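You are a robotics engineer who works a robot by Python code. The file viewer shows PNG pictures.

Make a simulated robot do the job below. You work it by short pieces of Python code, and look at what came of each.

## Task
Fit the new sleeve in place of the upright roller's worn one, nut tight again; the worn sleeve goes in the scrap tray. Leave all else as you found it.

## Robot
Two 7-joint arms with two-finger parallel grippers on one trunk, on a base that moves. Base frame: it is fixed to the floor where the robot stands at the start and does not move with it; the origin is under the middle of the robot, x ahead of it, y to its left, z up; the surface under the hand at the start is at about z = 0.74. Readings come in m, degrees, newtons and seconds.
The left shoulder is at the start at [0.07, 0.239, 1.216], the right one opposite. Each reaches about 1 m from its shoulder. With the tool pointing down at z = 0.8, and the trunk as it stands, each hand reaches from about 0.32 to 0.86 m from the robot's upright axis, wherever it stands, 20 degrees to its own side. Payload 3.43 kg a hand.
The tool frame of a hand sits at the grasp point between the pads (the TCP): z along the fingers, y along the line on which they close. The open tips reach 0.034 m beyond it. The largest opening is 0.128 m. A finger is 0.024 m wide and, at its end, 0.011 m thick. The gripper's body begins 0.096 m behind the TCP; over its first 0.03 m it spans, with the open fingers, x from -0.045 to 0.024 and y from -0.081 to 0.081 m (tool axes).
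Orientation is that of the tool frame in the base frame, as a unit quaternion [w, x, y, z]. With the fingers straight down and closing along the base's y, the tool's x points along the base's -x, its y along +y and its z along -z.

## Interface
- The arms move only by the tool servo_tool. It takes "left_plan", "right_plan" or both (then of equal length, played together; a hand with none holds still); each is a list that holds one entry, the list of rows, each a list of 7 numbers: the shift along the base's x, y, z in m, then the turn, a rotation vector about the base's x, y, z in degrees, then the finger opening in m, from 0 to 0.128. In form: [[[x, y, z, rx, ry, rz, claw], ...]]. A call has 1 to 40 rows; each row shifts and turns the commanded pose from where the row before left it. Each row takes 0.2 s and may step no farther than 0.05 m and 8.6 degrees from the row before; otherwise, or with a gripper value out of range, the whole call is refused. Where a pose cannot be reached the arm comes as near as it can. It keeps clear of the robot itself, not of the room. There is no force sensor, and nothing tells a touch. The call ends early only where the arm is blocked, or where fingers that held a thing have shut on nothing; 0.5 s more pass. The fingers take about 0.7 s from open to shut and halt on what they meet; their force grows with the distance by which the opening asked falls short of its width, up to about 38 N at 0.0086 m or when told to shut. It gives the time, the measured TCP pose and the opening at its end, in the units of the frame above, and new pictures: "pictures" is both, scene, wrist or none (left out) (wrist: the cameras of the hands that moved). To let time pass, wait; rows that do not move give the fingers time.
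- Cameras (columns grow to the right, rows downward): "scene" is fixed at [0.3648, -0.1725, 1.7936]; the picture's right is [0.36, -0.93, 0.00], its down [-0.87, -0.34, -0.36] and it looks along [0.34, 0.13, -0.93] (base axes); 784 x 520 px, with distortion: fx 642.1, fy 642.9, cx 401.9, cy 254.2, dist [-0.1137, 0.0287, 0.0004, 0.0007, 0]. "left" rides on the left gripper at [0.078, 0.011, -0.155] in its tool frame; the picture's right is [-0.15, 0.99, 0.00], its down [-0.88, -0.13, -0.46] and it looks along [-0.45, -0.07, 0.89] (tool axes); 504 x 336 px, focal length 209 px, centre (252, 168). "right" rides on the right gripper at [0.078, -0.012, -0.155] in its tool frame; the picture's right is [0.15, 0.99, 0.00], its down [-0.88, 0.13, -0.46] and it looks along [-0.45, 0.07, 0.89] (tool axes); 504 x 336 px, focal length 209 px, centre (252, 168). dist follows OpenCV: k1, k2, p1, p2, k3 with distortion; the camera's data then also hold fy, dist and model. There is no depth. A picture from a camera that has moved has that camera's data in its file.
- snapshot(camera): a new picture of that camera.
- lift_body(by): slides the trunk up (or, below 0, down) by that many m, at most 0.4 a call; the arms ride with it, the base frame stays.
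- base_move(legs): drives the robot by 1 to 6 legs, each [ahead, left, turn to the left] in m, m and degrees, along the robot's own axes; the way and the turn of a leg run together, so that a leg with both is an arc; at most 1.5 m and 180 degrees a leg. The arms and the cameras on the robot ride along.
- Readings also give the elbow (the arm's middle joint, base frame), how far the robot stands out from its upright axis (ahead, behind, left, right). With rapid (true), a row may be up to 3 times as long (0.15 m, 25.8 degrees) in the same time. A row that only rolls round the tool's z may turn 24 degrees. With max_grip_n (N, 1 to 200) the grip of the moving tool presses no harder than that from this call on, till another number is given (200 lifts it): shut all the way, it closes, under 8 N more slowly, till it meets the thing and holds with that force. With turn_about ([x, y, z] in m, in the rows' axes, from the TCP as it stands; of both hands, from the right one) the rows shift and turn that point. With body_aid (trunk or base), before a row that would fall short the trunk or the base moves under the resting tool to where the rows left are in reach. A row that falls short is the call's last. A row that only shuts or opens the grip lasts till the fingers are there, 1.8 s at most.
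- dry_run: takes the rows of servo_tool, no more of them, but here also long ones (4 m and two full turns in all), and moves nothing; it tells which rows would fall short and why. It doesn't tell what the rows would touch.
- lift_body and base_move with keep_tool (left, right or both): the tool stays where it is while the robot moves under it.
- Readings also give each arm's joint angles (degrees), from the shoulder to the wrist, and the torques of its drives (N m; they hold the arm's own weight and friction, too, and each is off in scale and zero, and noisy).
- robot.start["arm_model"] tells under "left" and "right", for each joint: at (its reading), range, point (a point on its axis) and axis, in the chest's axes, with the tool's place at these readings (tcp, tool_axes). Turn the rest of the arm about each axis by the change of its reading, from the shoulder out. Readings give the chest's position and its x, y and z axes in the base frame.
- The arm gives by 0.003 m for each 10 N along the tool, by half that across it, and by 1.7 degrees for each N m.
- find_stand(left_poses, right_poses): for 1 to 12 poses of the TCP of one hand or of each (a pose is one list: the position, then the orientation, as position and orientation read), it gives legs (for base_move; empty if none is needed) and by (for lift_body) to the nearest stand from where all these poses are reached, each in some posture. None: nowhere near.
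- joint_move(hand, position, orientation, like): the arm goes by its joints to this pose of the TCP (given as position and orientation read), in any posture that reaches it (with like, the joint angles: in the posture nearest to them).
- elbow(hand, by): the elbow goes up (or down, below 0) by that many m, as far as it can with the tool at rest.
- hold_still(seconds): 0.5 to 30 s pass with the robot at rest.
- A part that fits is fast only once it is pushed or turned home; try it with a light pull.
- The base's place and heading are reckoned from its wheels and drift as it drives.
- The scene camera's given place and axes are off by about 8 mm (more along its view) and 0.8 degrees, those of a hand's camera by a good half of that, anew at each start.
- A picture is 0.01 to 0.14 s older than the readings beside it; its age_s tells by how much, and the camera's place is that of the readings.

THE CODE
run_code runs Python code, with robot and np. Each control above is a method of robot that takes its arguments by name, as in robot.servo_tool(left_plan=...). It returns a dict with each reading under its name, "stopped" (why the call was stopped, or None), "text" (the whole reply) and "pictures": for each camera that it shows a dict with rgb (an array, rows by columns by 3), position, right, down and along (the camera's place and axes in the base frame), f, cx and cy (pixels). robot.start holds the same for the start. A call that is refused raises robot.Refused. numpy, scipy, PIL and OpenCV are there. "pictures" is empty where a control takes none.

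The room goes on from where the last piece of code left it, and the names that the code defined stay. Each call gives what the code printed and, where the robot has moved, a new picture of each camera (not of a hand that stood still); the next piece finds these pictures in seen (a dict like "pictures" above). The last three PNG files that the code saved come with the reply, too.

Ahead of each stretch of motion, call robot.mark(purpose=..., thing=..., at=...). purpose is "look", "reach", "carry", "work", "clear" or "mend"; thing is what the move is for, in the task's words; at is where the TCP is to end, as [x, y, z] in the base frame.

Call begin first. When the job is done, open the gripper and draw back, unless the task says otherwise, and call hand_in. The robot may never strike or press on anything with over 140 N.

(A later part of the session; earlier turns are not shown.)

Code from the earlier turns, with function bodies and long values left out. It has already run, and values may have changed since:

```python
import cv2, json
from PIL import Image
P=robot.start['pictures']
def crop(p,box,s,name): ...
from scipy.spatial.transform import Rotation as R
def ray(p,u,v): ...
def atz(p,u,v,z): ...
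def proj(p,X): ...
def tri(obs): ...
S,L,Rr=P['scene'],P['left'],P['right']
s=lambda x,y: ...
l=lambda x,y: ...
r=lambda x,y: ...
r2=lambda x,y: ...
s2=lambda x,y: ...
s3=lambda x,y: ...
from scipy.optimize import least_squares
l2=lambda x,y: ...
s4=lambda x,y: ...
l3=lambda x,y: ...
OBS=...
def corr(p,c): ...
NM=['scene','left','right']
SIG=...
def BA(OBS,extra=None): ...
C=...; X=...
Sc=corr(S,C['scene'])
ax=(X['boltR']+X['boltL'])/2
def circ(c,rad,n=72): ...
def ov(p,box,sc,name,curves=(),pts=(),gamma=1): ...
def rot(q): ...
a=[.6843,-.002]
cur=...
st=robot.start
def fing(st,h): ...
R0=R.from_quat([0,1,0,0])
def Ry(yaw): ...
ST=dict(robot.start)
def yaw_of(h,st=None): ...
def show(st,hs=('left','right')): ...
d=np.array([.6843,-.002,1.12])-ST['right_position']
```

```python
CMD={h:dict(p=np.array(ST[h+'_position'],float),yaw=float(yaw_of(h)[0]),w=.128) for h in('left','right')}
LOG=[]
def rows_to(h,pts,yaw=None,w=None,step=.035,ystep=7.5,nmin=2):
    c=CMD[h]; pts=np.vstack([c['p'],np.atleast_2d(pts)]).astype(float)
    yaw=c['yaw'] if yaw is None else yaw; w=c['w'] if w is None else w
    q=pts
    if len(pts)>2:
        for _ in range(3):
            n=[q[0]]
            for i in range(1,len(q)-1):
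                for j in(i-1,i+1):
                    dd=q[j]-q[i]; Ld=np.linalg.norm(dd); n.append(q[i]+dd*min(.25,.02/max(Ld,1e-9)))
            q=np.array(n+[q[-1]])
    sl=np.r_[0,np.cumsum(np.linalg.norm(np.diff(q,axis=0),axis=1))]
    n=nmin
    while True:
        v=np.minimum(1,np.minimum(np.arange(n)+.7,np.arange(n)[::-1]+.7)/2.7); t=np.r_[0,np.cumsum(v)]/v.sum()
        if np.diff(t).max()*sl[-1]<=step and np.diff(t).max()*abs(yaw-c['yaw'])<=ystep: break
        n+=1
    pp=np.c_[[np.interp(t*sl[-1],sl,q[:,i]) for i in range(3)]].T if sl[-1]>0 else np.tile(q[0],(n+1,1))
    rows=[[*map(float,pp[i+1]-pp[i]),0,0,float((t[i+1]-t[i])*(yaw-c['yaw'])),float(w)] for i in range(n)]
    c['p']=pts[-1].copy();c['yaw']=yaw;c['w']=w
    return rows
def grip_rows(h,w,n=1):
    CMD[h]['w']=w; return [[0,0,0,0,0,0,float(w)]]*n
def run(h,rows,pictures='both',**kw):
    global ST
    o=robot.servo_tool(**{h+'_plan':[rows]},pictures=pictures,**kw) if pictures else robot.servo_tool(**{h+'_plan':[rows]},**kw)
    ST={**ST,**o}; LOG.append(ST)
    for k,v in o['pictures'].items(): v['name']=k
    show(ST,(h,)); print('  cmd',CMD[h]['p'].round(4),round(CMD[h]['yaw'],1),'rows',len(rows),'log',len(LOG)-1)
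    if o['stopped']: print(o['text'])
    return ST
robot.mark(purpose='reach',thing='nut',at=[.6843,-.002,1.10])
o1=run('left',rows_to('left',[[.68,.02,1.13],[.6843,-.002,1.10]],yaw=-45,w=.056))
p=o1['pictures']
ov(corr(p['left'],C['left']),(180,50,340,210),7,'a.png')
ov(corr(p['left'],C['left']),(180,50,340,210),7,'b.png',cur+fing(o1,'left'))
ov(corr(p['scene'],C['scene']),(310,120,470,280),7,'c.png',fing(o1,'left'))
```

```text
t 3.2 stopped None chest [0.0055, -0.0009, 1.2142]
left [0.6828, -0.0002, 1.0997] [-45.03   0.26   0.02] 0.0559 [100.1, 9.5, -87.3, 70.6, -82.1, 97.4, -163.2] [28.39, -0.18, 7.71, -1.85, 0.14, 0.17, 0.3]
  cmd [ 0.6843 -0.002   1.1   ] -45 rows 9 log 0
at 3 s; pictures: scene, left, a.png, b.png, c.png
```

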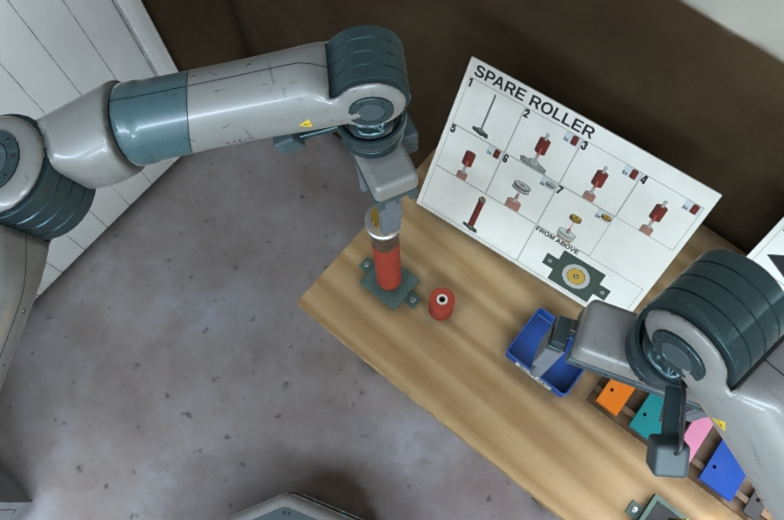

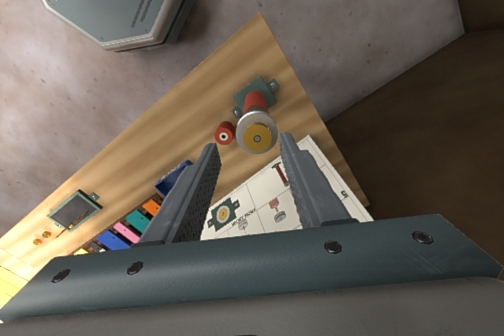

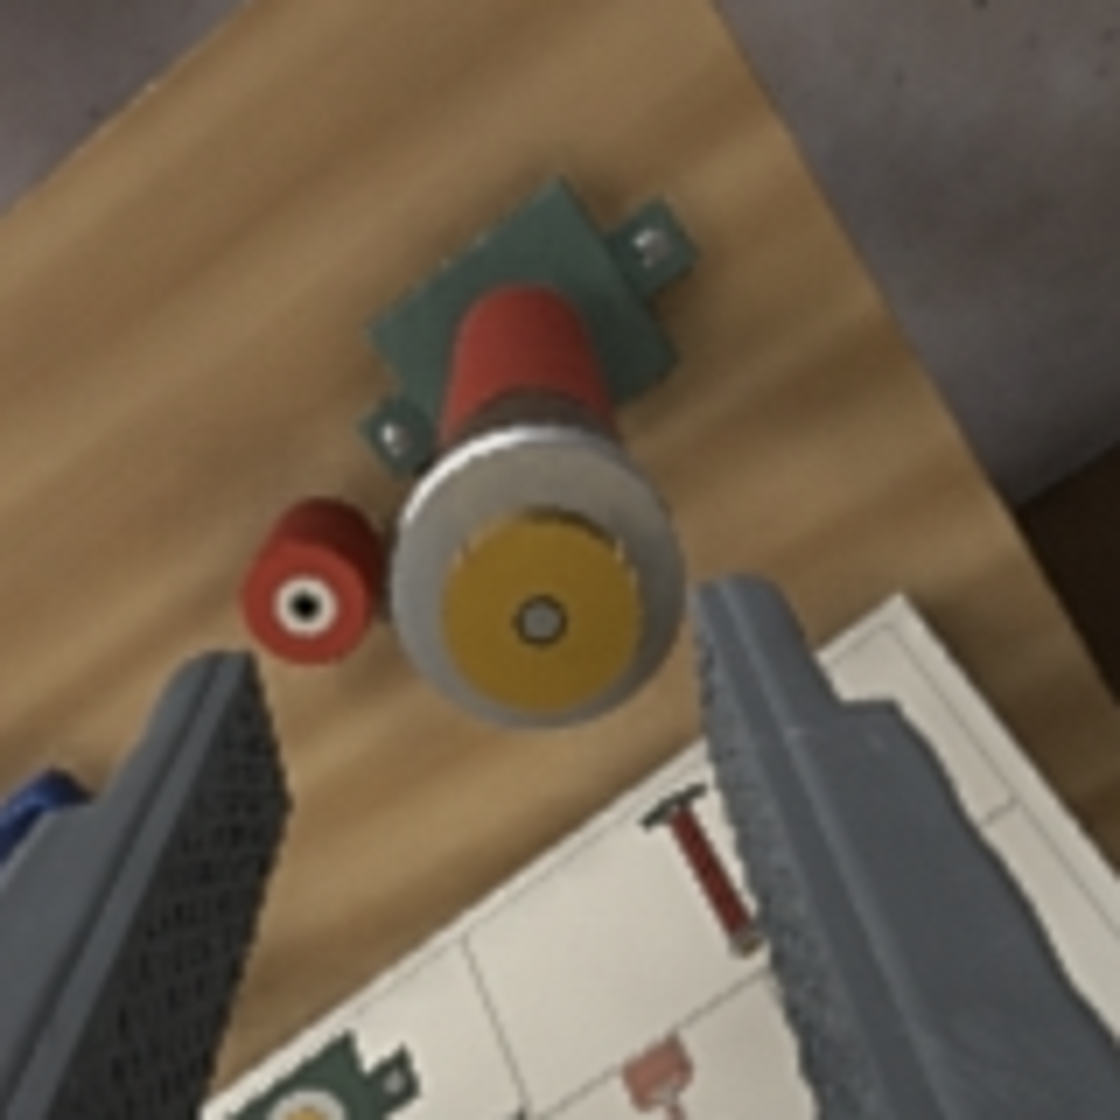

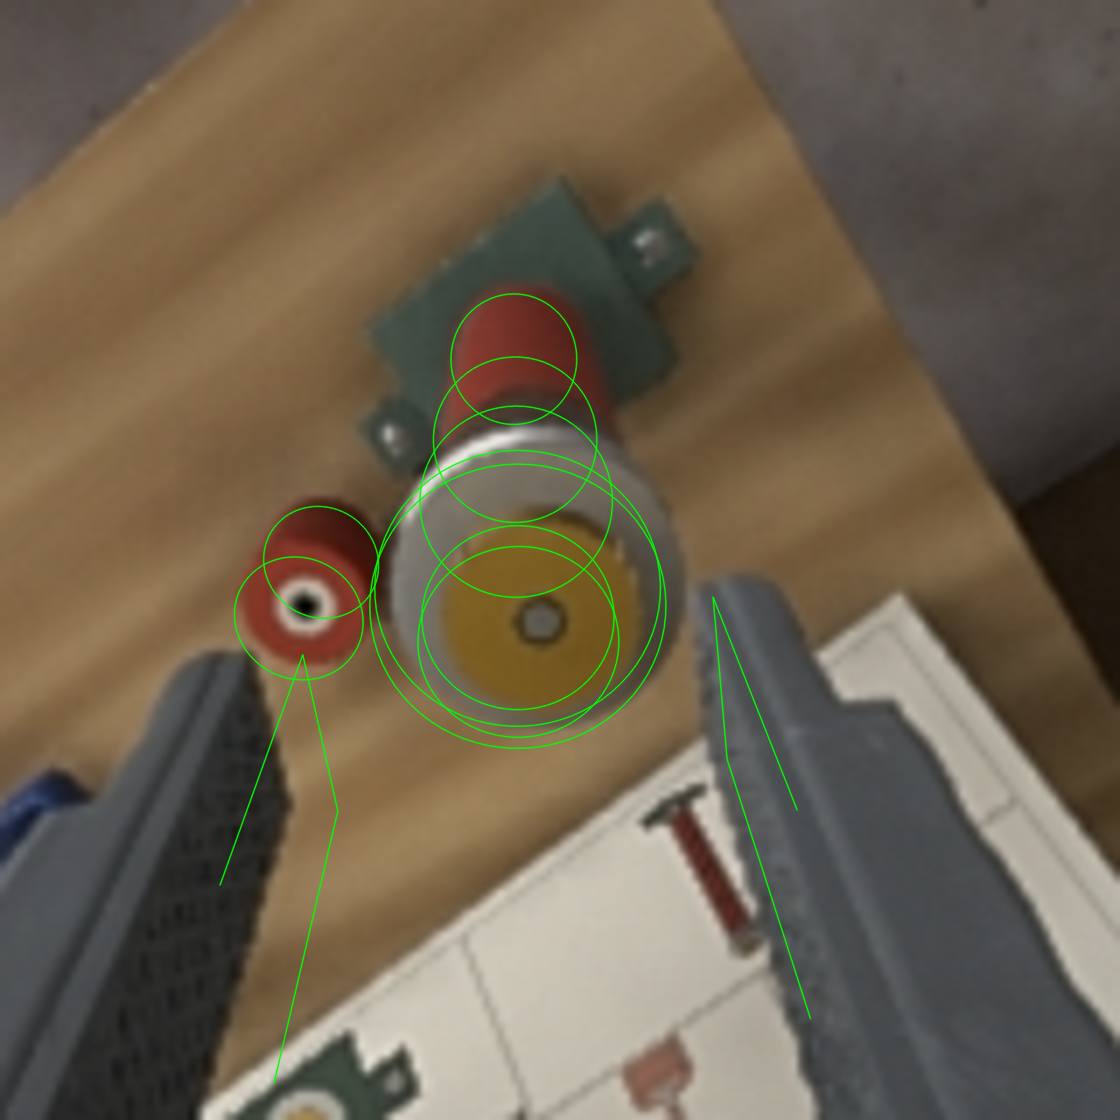

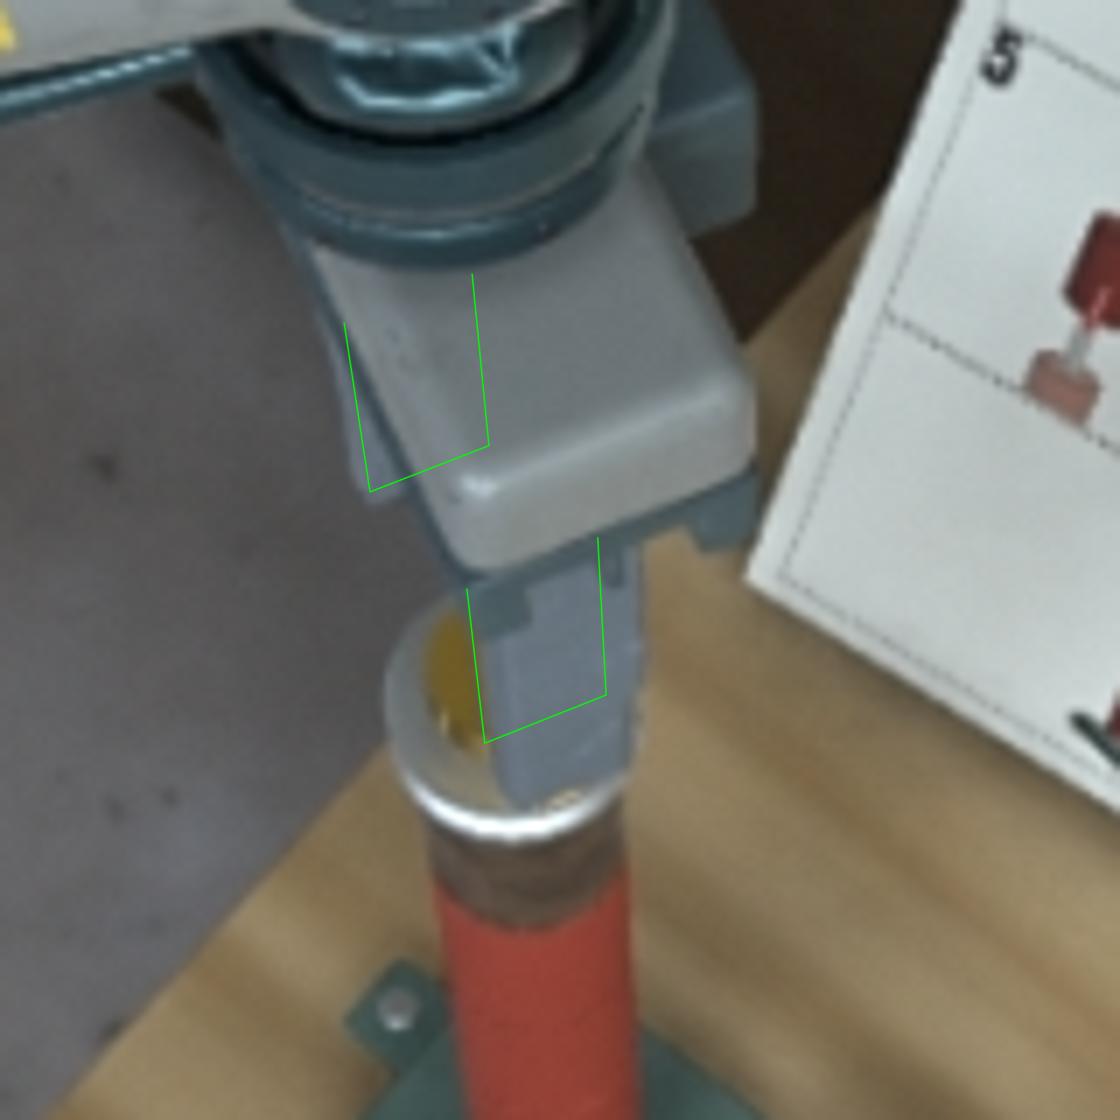

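```python
def snap(cam):
    global ST
    o=robot.snapshot(camera=cam); o['pictures'][cam]['name']=cam
    return o
o=snap('left'); print(o['text']); print({a:b for a,b in o['pictures']['left'].items() if a!='rgb'}); print({a:b for a,b in o1['pictures']['left'].items() if a!='rgb'})
L1=o['pictures']['left']
ov(L1,(180,50,340,210),7,'a.png',gamma=.8)
def two(p,b1,b2,sc,name,gamma=.7):
    ov(p,b1,sc,'/tmp/t1.bmp',gamma=gamma);ov(p,b2,sc,'/tmp/t2.bmp',gamma=gamma)
    Image.fromarray(np.hstack([np.array(Image.open('/tmp/t1.bmp')),np.array(Image.open('/tmp/t2.bmp'))])).save(name)
two(L,(150,135,200,195),(305,115,355,175),14,'b.png')
two(Rr,(150,115,200,175),(305,135,355,195),14,'c.png')
```

```text
taken
{'position': array([0.6358, 0.062 , 1.2556]), 'right': array([ 0.8044,  0.5941, -0.001 ]), 'down': array([ 0.5303, -0.7173,  0.4519]), 'along': array([ 0.2677, -0.3642, -0.892 ]), 'f': 208.7, 'cx': 252.0, 'cy': 168.0, 'age_s': 0.042, 'name': 'left'}
{'position': array([0.6358, 0.062 , 1.2556]), 'right': array([ 0.8044,  0.5941, -0.001 ]), 'down': array([ 0.5303, -0.7173,  0.4519]), 'along': array([ 0.2677, -0.3642, -0.892 ]), 'f': 208.7, 'cx': 252.0, 'cy': 168.0, 'age_s': 0.042, 'name': 'left'}
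at 3 s; pictures: a.png, b.png, c.png
```

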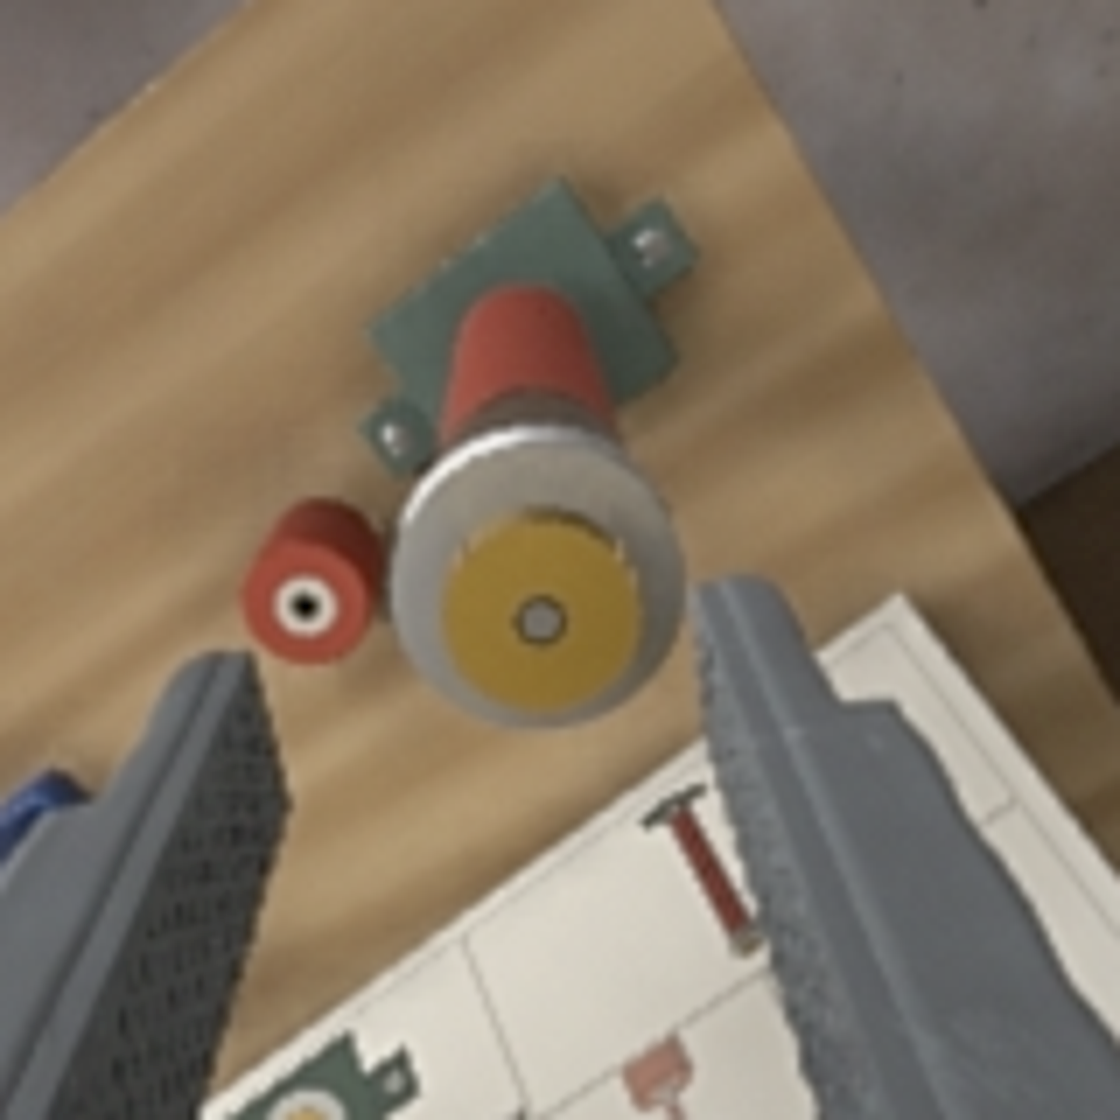

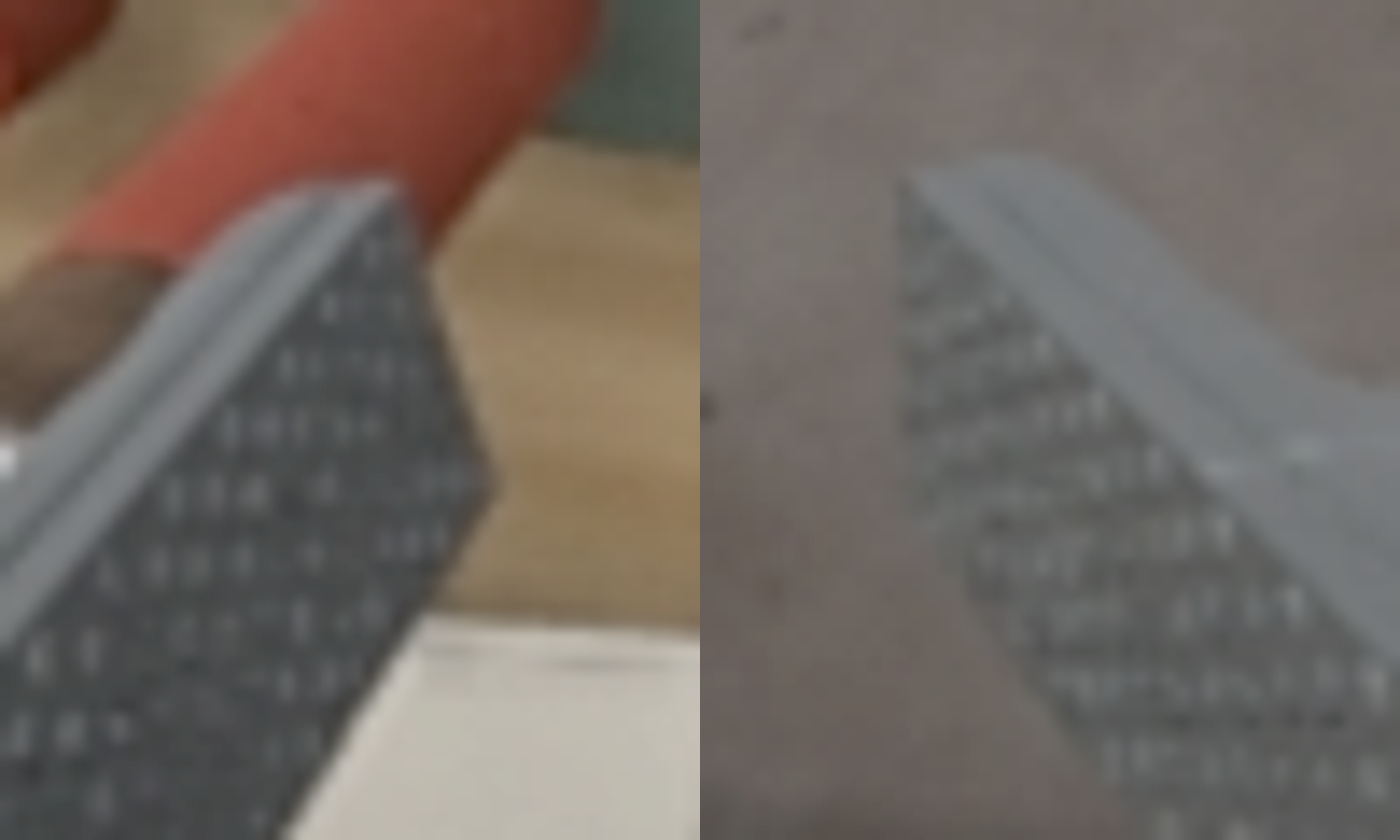

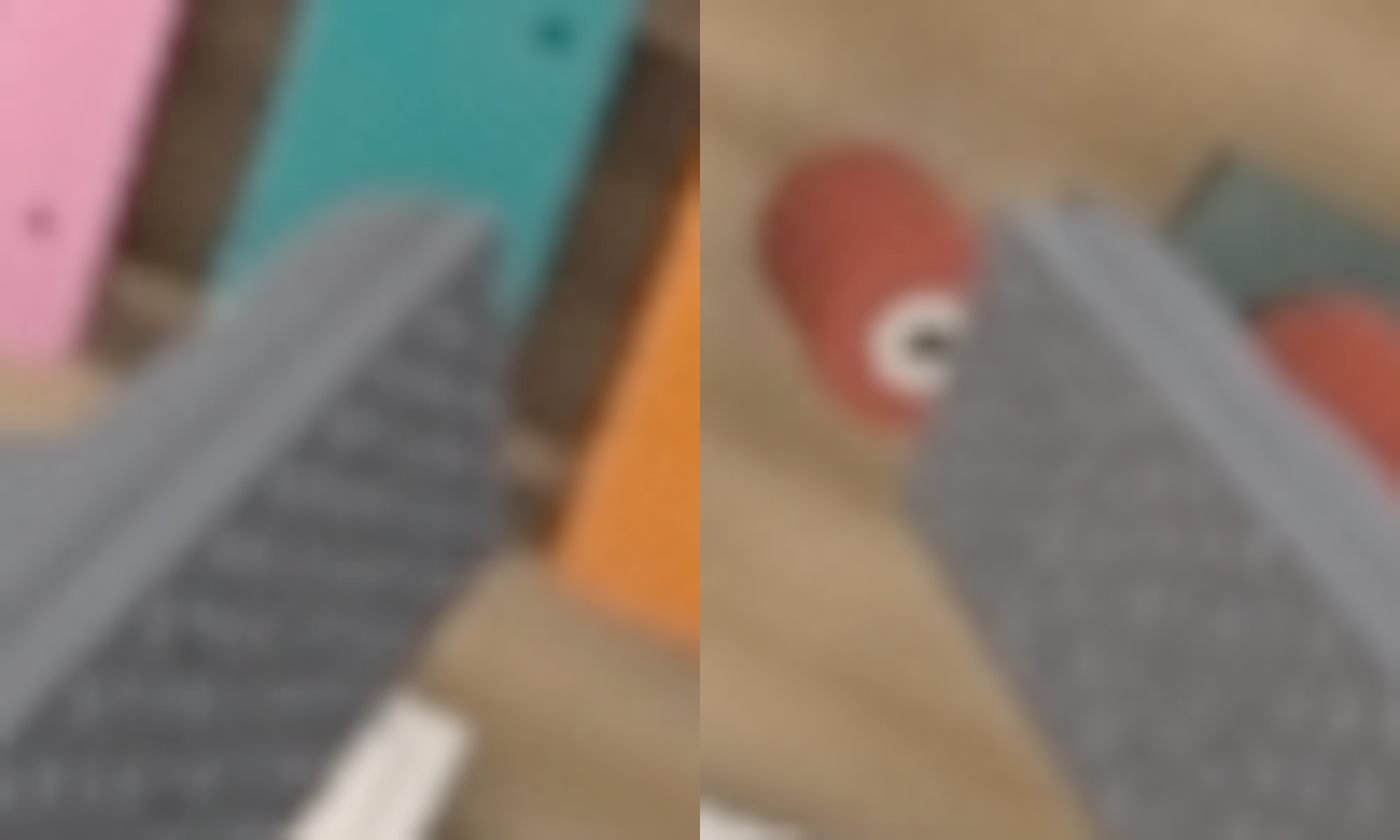

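```python
def px(p,x0,y0,sc): return lambda x,y:(p,x0+(x+.5)/sc-.5,y0+(y+.5)/sc-.5)
m=px(L1,180,50,7)
OBS['nut0']=[s(298,173),m(540,620)]
OBS['newtop'].append(m(305,605)); OBS['boltR'].append(m(396,438)); OBS['boltL'].append(m(652,247))
OBS['c1'].append(m(365,331)); OBS['c2'].append(m(561,175)); OBS['sheetL'].append(m(901,594))
OBS['c3']=[s(558,632)]; del OBS['c3']
FT=[]  # (obs, state, hand, sx, sy, sigma)
a_,b_=px(L,150,135,14),px(L,305,115,14)
FT+=[(a_(395,180),st,'left',1,-1,.4),(a_(497,492),st,'left',-1,-1,.4),(b_(198,172),st,'left',1,1,.4),(b_(206,505),st,'left',-1,1,.8)]
FT+=[(m(251,654),o1,'left',1,-1,.4),(m(291,803),o1,'left',-1,-1,.5),(m(692,590),o1,'left',1,1,.5)]
a_,b_=px(Rr,150,115,14),px(Rr,305,135,14)
FT+=[(a_(498,208),st,'right',1,-1,.5),(a_(506,540),st,'right',-1,-1,.8),(b_(293,200),st,'right',1,1,.5),(b_(195,495),st,'right',-1,1,.6)]
def BA2(OBS,FT,extra=None,verbose=True):
    ks=list(OBS); fr=[]
    for k in ks:
        for p,u,v in OBS[k]:
            if p['name']!='scene' and not any(p is q for q in fr): fr.append(p)
    fi={id(p):i for i,p in enumerate(fr)}
    n0=23; n1=n0+3*len(ks)
    x0=np.r_[np.zeros(18),0,.012,.002,.034,0,np.concatenate([tri(OBS[k])[0] for k in ks]),np.zeros(6*len(fr))]
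    sf=np.array([.0004]*3+[.08]*3)
    def un(x): return {n:x[6*i:6*i+6] for i,n in enumerate(NM)},x[18:n0],dict(zip(ks,x[n0:n1].reshape(-1,3))),x[n1:].reshape(-1,6)
    def cams(C,F):
        d={id(p):corr(p,C[p['name']]+F[i]) for i,p in enumerate(fr)}; sc=corr(S,C['scene'])
        return lambda p: sc if p['name']=='scene' else d[id(p)]
    def ftres(C,G):
        out=[]
        for (p,u,v),t,h,sx,sy,sg in FT:
            Y=rot(t[h+'_orientation']).apply([G[0]+sx*G[1],sy*(t[h+'_width']/2+G[2]),G[3]])+t[h+'_position']
            out.append((proj(corr(p,C[p['name']]),Y)[0]-[u,v])/sg)
        return out
    def f(x):
        C,G,X,F=un(x); cam=cams(C,F)
        res=[C[n]/SIG[n] for n in NM]+[(G-[0,.012,.001,.034,0])/[.001,.001,.003,.001,1],(F/sf).ravel()]
        for k in ks:
            for p,u,v in OBS[k]: res.append((proj(cam(p),X[k])[0]-[u,v])/.3)
        res+=ftres(C,G)
        if extra: res.append(extra(C,X))
        return np.concatenate(res)
    o=least_squares(f,x0,loss='soft_l1',f_scale=2,x_scale='jac',max_nfev=25); C,G,X,F=un(o.x); cam=cams(C,F)
    sd=np.sqrt(np.diag(np.linalg.inv(o.jac.T@o.jac)))
    for i,n in enumerate(NM): print(n,C[n].round(4),sd[6*i:6*i+6].round(4))
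    print('G',G.round(4),np.round(ftres(C,G),1).tolist())
    for i,k in enumerate(ks):
        if verbose is True or k in verbose: print(k,X[k].round(4),sd[n0+3*i:n0+3+3*i].round(4),[np.round(proj(cam(p),X[k])[0]-[u,v],1).tolist() for p,u,v in OBS[k]])
    return C,G,X
SIG={'scene':np.array([.008,.008,.014,.8,.8,.8]),'left':np.array([.004,.004,.006,.45,.45,.45]),'right':np.array([.004,.004,.006,.45,.45,.45])}
def EX(C,X): return np.r_[(X['tablec'][2]-.74)/.005,(X['c1'][2]-X['c2'][2])/.001,(X['boltR'][2]-X['boltL'][2])/.001,((X['boltR']+X['boltL'])/2-X['nut0'])[:2]/.001,(X['sheetL'][2]-X['sheetR'][2])/.001]
C,G,X=BA2(OBS,FT,EX)
for t,p in((st,L),(o1,L1)): print(rot(t['left_orientation']).inv().apply(p['position']-t['left_position']))
```

```text
scene [-0.0016 -0.0053 -0.022   0.2313 -0.9241  0.3499] [0.0036 0.0047 0.0031 0.26   0.1914 0.1474]
left [ 0.0027  0.001   0.0058 -0.2966  0.1196  0.1918] [0.0007 0.0012 0.0021 0.2013 0.1676 0.1393]
right [-0.0028 -0.0022  0.0036 -0.1956 -0.2231  0.2335] [0.0009 0.0013 0.002  0.2134 0.2111 0.1527]
G [-0.0003  0.0117  0.0024  0.0337 -0.    ] [[-0.7, 1.6], [-0.7, -0.4], [-1.0, 1.5], [-1.0, 0.5], [1.1, -2.1], [0.3, 0.1], [4.2, -2.3], [0.2, -0.0], [-0.5, -0.4], [-0.2, -0.1], [-0.2, 0.6]]
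newtop [ 0.6779 -0.0997  0.7988] [0.0012 0.0011 0.0028] [[0.0, -0.2], [0.2, -0.1], [0.0, -0.2], [-0.2, 0.2]]
boltR [ 0.6748 -0.049   0.7482] [0.0013 0.0011 0.0032] [[-0.0, -0.1], [0.1, 0.2], [-0.2, -0.0]]
boltL [0.7067 0.0507 0.7484] [0.0014 0.0011 0.0032] [[0.3, 0.1], [0.1, 0.4], [0.0, -0.4]]
c1 [ 0.6479 -0.0266  0.7437] [0.0013 0.0011 0.0031] [[0.2, -0.1], [-0.1, -0.7], [0.2, 0.1], [0.2, 0.1]]
c2 [0.6716 0.0494 0.7439] [0.0014 0.0011 0.0032] [[-0.2, 0.1], [-0.1, -0.2], [-0.1, 0.2], [0.2, 0.2]]
sheetL [0.8532 0.0121 0.7447] [0.002  0.0013 0.0038] [[0.2, 0.1], [0.3, -0.1], [0.2, 0.1], [-0.0, 0.0]]
tablec [0.5995 0.1382 0.7347] [0.0014 0.0014 0.0036] [[-0.7, -0.3], [-0.7, 0.1], [-0.4, -0.2]]
picnut [ 0.8024 -0.2985  0.7843] [0.0018 0.0016 0.0035] [[0.1, 0.2], [0.1, 0.2], [0.1, 0.1]]
picbR [ 0.7906 -0.3483  0.7843] [0.0019 0.0017 0.0036] [[-0.0, -0.1], [-0.0, -0.0], [-0.1, -0.1]]
picbL [ 0.8143 -0.2487  0.7844] [0.0018 0.0015 0.0034] [[0.0, 0.1], [0.0, 0.1], [0.1, -0.0]]
sheetR [ 0.7554 -0.4013  0.7445] [0.002  0.0022 0.0038] [[-0.1, -0.2], [0.0, 0.2]]
or1 [ 0.6437 -0.4131  0.7592] [0.0016 0.0019 0.0037] [[-0.1, -0.2], [-0.0, -0.3], [-0.2, 0.1]]
or2 [ 0.7204 -0.4374  0.7604] [0.0019 0.0023 0.004 ] [[0.0, 0.0], [0.0, -0.0]]
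teal [ 0.6235 -0.4751  0.7596] [0.0017 0.0023 0.0039] [[0.0, -0.0], [-0.0, -0.0]]
tray_fl [ 0.7335 -0.2593  0.7674] [0.0016 0.0015 0.0034] [[-0.3, 0.0], [-0.1, 0.0], [-0.4, 0.1]]
tray_nr [ 0.6054 -0.3408  0.7659] [0.0014 0.0016 0.0034] [[0.3, -0.3], [0.0, -0.4], [0.2, -0.2]]
tray_nl [ 0.6424 -0.2285  0.7655] [0.0014 0.0013 0.0032] [[0.0, 0.6], [0.1, 1.1], [0.3, 0.1]]
tray_fr [ 0.6958 -0.3679  0.7709] [0.0017 0.0019 0.0036] [[0.0, 0.4], [0.1, -0.4]]
nut0 [0.6913 0.001  1.0242] [0.0011 0.001  0.0032] [[-0.1, 0.1], [-0.0, 0.0]]
[ 0.07878849  0.01225729 -0.15634271]
[ 0.07791587  0.01075917 -0.15555066]
at 3 s; pictures: none, as the robot has not moved
```

```python
def tile(items,name,cols=2):
    ims=[]
    for it in items:
        p,box,sc=it[:3]; ov(p,box,sc,'/tmp/t1.bmp',*(it[3:4]),gamma=.8); ims.append(np.array(Image.open('/tmp/t1.bmp')))
    H=max(i.shape[0] for i in ims);W=max(i.shape[1] for i in ims)
    ims=[np.pad(i,((0,H-i.shape[0]),(0,W-i.shape[1]),(0,0))) for i in ims]
    while len(ims)%cols: ims.append(ims[0]*0)
    Image.fromarray(np.vstack([np.hstack(ims[i:i+cols]) for i in range(0,len(ims),cols)])).save(name)
def cc(p): return corr(p,C[p['name']])
def model(a,zt): return [circ([*a,zt],.016),circ([*a,zt-.012],.016),circ([*a,zt-.016],.025),circ([*a,zt-.026],.025),circ([*a,zt-.088],.0205)]
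cur=model(X['nut0'][:2],X['nut0'][2])
tile([(cc(L),(115,145,175,205),10,cur),(cc(Rr),(365,175,425,235),10,cur),(cc(L),(115,145,175,205),10),(cc(Rr),(365,175,425,235),10)],'a.png')
S1=o1['pictures']['scene']
tile([(cc(L1),(227,100,287,160),10,cur),(cc(S),(355,195,415,255),10,cur),(cc(S),(225,165,285,225),10,fing(st,'left')),(cc(S1),(345,175,405,245),9,fing(o1,'left'))],'b.png')
for t,p,h in((st,L,'left'),(o1,L1,'left'),(st,Rr,'right')): print(rot(t[h+'_orientation']).inv().apply([p['position']-t[h+'_position'],p['right'],p['down'],p['along']]).round(4))
```

```text
[[ 0.0788  0.0123 -0.1563]
 [-0.1481  0.989   0.    ]
 [-0.8794 -0.1318 -0.4575]
 [-0.4523 -0.0678  0.8892]]
[[ 0.0779  0.0108 -0.1556]
 [-0.1482  0.989   0.0007]
 [-0.8802 -0.1317 -0.4559]
 [-0.4508 -0.0683  0.89  ]]
[[ 0.0759 -0.0103 -0.1561]
 [ 0.1477  0.9891  0.002 ]
 [-0.8801  0.1323 -0.4559]
 [-0.4512  0.0655  0.89  ]]
at 3 s; pictures: a.png, b.png
```

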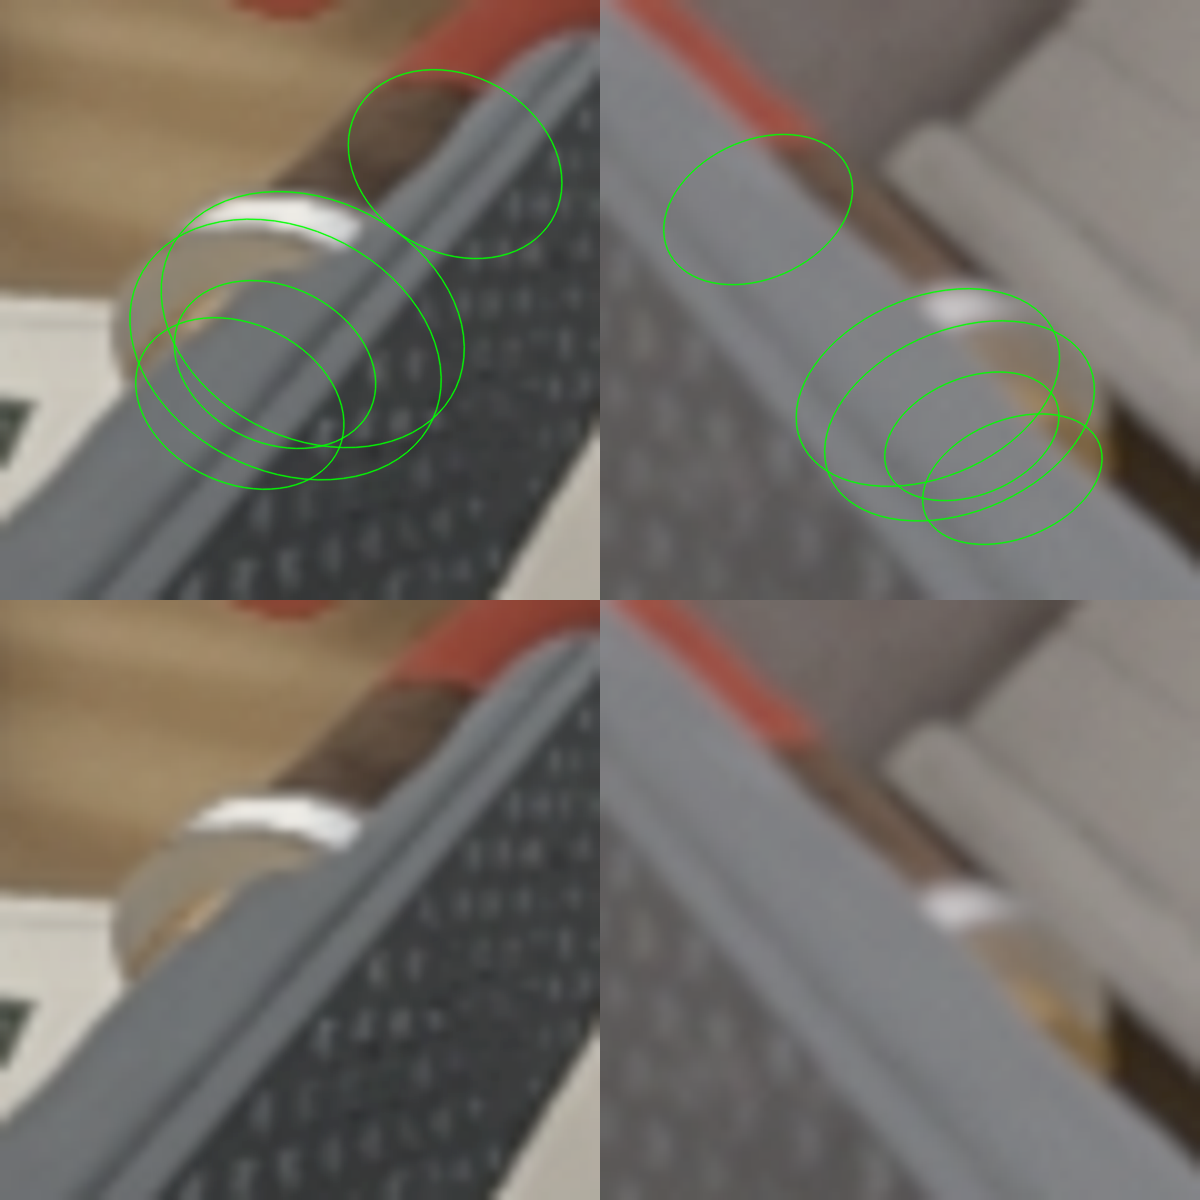

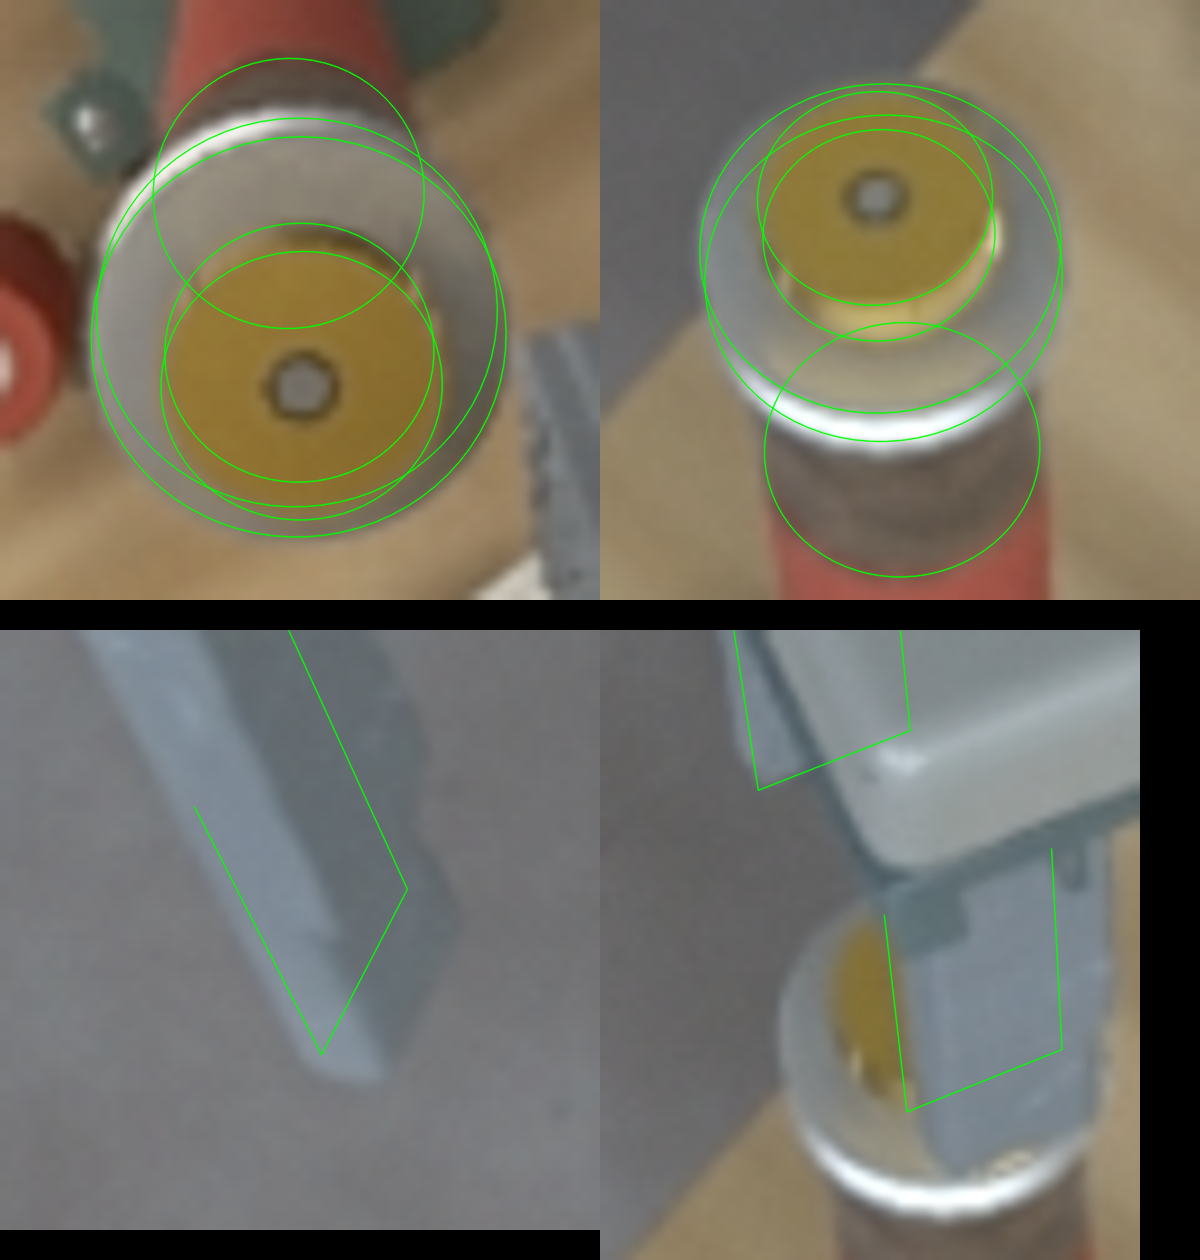

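```python
def mount(h):
    sg=1 if h=='left' else -1
    A=np.c_[[-.148*sg,.989,0],[-.880,-.132*sg,-.4563],[-.4513,-.0675*sg,.8898]];U,_,V=np.linalg.svd(A)
    return np.array([.078,.0115*sg,-.155]),U@V
def toolcam(h,c=None):
    t,A=mount(h); p=dict(position=t,right=A[:,0],down=A[:,1],along=A[:,2],f=208.7,cx=252.,cy=168.,name=h)
    return corr(p,C[h] if c is None else c)
def tcp_of(p):
    t,A=mount(p['name']); B=np.c_[p['right'],p['down'],p['along']]; Rt=R.from_matrix(B@A.T)
    return p['position']-Rt.apply(t),Rt
ED={}
def edge(k,f,pts): ED.setdefault(k,[]).extend(f(*q) for q in pts)
e=px(L,115,145,10); edge('dt',e,[(110,325),(125,275),(250,232),(300,235),(340,252)]); edge('db',e,[(230,205),(280,197),(330,205)]); edge('sb',e,[(400,85),(440,82),(480,92)]); edge('nt',e,[(128,370)])
e=px(Rr,365,175,10); edge('dt',e,[(508,400),(380,328)]); edge('db',e,[(330,290),(370,286)]); edge('nt',e,[(515,460)]); edge('sb',e,[(180,140),(220,147)])
e=px(L1,227,100,10); edge('dt',e,[(90,330),(510,335),(300,542)]); edge('db',e,[(290,108),(200,129)]); edge('nt',e,[(163,385),(447,385),(300,518)])
e=px(S,355,195,10); edge('dt',e,[(97,250),(466,250),(280,82),(280,420)]); edge('db',e,[(280,450)]); edge('nt',e,[(158,200),(397,200),(276,92),(276,305)]); edge('nb',e,[(276,344)]); edge('sb',e,[(300,572),(165,490),(445,480)])
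CN=['nt','nb','dt','db','sb']; CZ=np.array([1.026,1.014,1.012,.998,.937]); CRI={'nt':0,'nb':0,'dt':1,'db':1,'sb':2}
def BA3(verbose=('nut0','newtop','c1','tablec')):
    ks=list(OBS); fr=[]
    for p,u,v in sum(OBS.values(),[])+sum(ED.values(),[]):
        if p['name']!='scene' and not any(p is q for q in fr): fr.append(p)
    n0=30; n1=n0+3*len(ks)
    x0=np.r_[np.concatenate([C[n] for n in NM]),0,.012,.002,.034,CZ,.016,.025,.0205,np.concatenate([X[k] if k in X else tri(OBS[k])[0] for k in ks]),np.zeros(6*len(fr))]
    sf=np.array([.0006]*3+[.08]*3)
    def un(x): return {n:x[6*i:6*i+6] for i,n in enumerate(NM)},x[18:n0],dict(zip(ks,x[n0:n1].reshape(-1,3))),x[n1:].reshape(-1,6)
    def cams(C,F):
        d={id(p):corr(p,C[p['name']]+F[i]) for i,p in enumerate(fr)}; sc=corr(S,C['scene'])
        return lambda p: sc if p['name']=='scene' else d[id(p)]
    def ftres(C,G):
        tc={h:toolcam(h,C[h]) for h in('left','right')}; out=[]
        for (p,u,v),t,h,sx,sy,sg in FT:
            Y=np.array([G[0]+sx*G[1],sy*(t[h+'_width']/2+G[2]),G[3]])
            if p['name']=='scene':
                tp,Rt=tcp_of(t['pictures'][h]); out.append((proj(corr(S,C['scene']),tp+Rt.apply(Y))[0]-[u,v])/sg)
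            else: out.append((proj(tc[h],Y)[0]-[u,v])/sg)
        return out
    def edres(cam,G,X):
        return [np.array([np.linalg.norm(atz(cam(p),u,v,G[4+CN.index(k)])[:2]-X['nut0'][:2])-G[9+CRI[k]] for p,u,v in ED[k]])/.0006 for k in ED]
    def f(x):
        C,G,X,F=un(x); cam=cams(C,F)
        res=[C[n]/SIG[n] for n in NM]+[(G[:4]-[0,.012,.001,.034])/[.0005,.001,.003,.001],(F/sf).ravel()]
        for k in ks:
            for p,u,v in OBS[k]: res.append((proj(cam(p),X[k])[0]-[u,v])/.3)
        return np.concatenate(res+ftres(C,G)+edres(cam,G,X)+[EX(C,X)])
    o=least_squares(f,x0,loss='soft_l1',f_scale=2,x_scale='jac',max_nfev=8); C_,G,X_,F=un(o.x); cam=cams(C_,F)
    sd=np.sqrt(np.diag(np.linalg.inv(o.jac.T@o.jac)))
    for i,n in enumerate(NM): print(n,C_[n].round(4),sd[6*i:6*i+6].round(4))
    print('G',G.round(4),sd[18:30].round(4),np.round(ftres(C_,G),1).tolist()); print([q.round(1) for q in edres(cam,G,X_)]); print(F.round(4))
    for i,k in enumerate(ks):
        if verbose is True or k in verbose: print(k,X_[k].round(4),sd[n0+3*i:n0+3+3*i].round(4),[np.round(proj(cam(p),X_[k])[0]-[u,v],1).tolist() for p,u,v in OBS[k]])
    return C_,G,X_
e=px(S,225,165,10); FT+=[(e(388,450),st,'left',1,-1,1.),(e(463,285),st,'left',-1,-1,1.)]
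C,G,X=BA3()
print(tcp_of(L)[0],tcp_of(L1)[0],tcp_of(Rr)[0])
```

```text
scene [-0.0045 -0.0119 -0.0242 -0.0702 -0.9504  0.3214] [0.0023 0.0024 0.0028 0.1545 0.1393 0.1215]
left [ 0.0023  0.0013  0.0033 -0.1207  0.2822  0.0929] [0.0006 0.0008 0.0016 0.1456 0.1572 0.1234]
right [-0.0034  0.0006  0.0023  0.0163  0.0626  0.2536] [0.0009 0.0009 0.0016 0.1807 0.2039 0.1199]
G [0.     0.0118 0.0027 0.034  1.03   1.0173 1.0141 1.0025 0.9447 0.016  0.0254 0.0213] [0.0005 0.0002 0.0004 0.001  0.0018 0.0022 0.0017 0.0017 0.0022 0.0003 0.0002 0.0006] [[0.5, 1.0], [0.4, -0.7], [0.0, 1.7], [-0.6, 0.6], [-1.4, -1.4], [-1.8, 0.6], [2.0, -1.4], [0.7, -0.0], [-0.3, -0.3], [-0.7, -0.1], [-0.7, 0.5], [-2.6, -0.2], [-1.7, -0.0]]
[array([ 1. ,  1.2, -1.4,  0.7,  0.8, -0.3, -0.5, -0.7, -0.7,  0.2,  0.3, -0.1, -0.4,  0.8]), array([-1.4, -0.7, -0.3,  0.8,  0.1, -0.2,  0.5,  0.1]), array([-1.5, -0.5,  0.5,  1.4, -1.3, -0.6,  0.9,  1.1]), array([-0. , -0.1, -0.4,  0.3, -0.3,  0.3,  0.5,  0. , -0.4]), array([-0.])]
[[ 0.0005 -0.0005  0.0003 -0.0307  0.069  -0.0198]
 [ 0.0004 -0.     -0.0004  0.0073  0.0387 -0.002 ]
 [ 0.      0.0003 -0.0002  0.0361 -0.0228 -0.0046]]
newtop [ 0.6767 -0.0967  0.8015] [0.0012 0.001  0.0025] [[0.1, -0.1], [0.2, 0.0], [0.1, -0.2], [-0.2, 0.1]]
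c1 [ 0.6463 -0.0237  0.7471] [0.0012 0.0009 0.0028] [[0.3, -0.1], [-0.1, -0.6], [0.2, 0.1], [0.2, -0.0]]
tablec [0.5974 0.1408 0.7391] [0.0013 0.0013 0.0031] [[-0.8, -0.2], [-0.6, 0.1], [-0.4, -0.2]]
nut0 [0.6898 0.0034 1.03  ] [0.0008 0.0006 0.0018] [[0.2, 0.2], [0.2, 0.2]]
[0.61740538 0.19071097 1.15594423] [ 0.68218987 -0.00081148  1.10021677] [ 0.54118463 -0.30963063  1.17609   ]
at 3 s; pictures: none, as the robot has not moved
```

```python
CMD['left']['p']=np.array([.6825,-.0005,1.100])
AX=X['nut0'][:2].copy()
robot.mark(purpose='reach',thing='nut',at=[*map(float,AX),1.053])
o2=run('left',rows_to('left',[[*AX,1.075],[*AX,1.053]],yaw=-48,w=.046,step=.015))
L2=o2['pictures']['left'];S2=o2['pictures']['scene']
print(tcp_of(L2)[0])
def model(G=None,dz=0):
    G=globals()['G'] if G is None else G
    return [circ([*X['nut0'][:2],G[4+i]+dz],G[9+CRI[k]]) for i,k in enumerate(CN)]
ov(cc(L2),(180,60,340,220),7,'a.png',gamma=.8)
tile([(cc(L2),(205,110,295,200),8,model()),(cc(S2),(340,170,430,260),8,model()+fing(o2,'left'))],'b.png')
```

```text
t 5.0 stopped None chest [0.0056, -0.0009, 1.2142]
left [0.6892, 0.0022, 1.053] [-47.9    0.3    0.12] 0.0461 [96.6, 10.0, -88.8, 71.1, -84.9, 94.4, -166.6] [27.4, -1.65, 7.77, -1.45, 0.1, 0.07, 0.37]
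  cmd [0.6898 0.0034 1.053 ] -48 rows 6 log 1
[0.6899839  0.00356088 1.05390924]
at 5 s; pictures: scene, left, a.png, b.png
```

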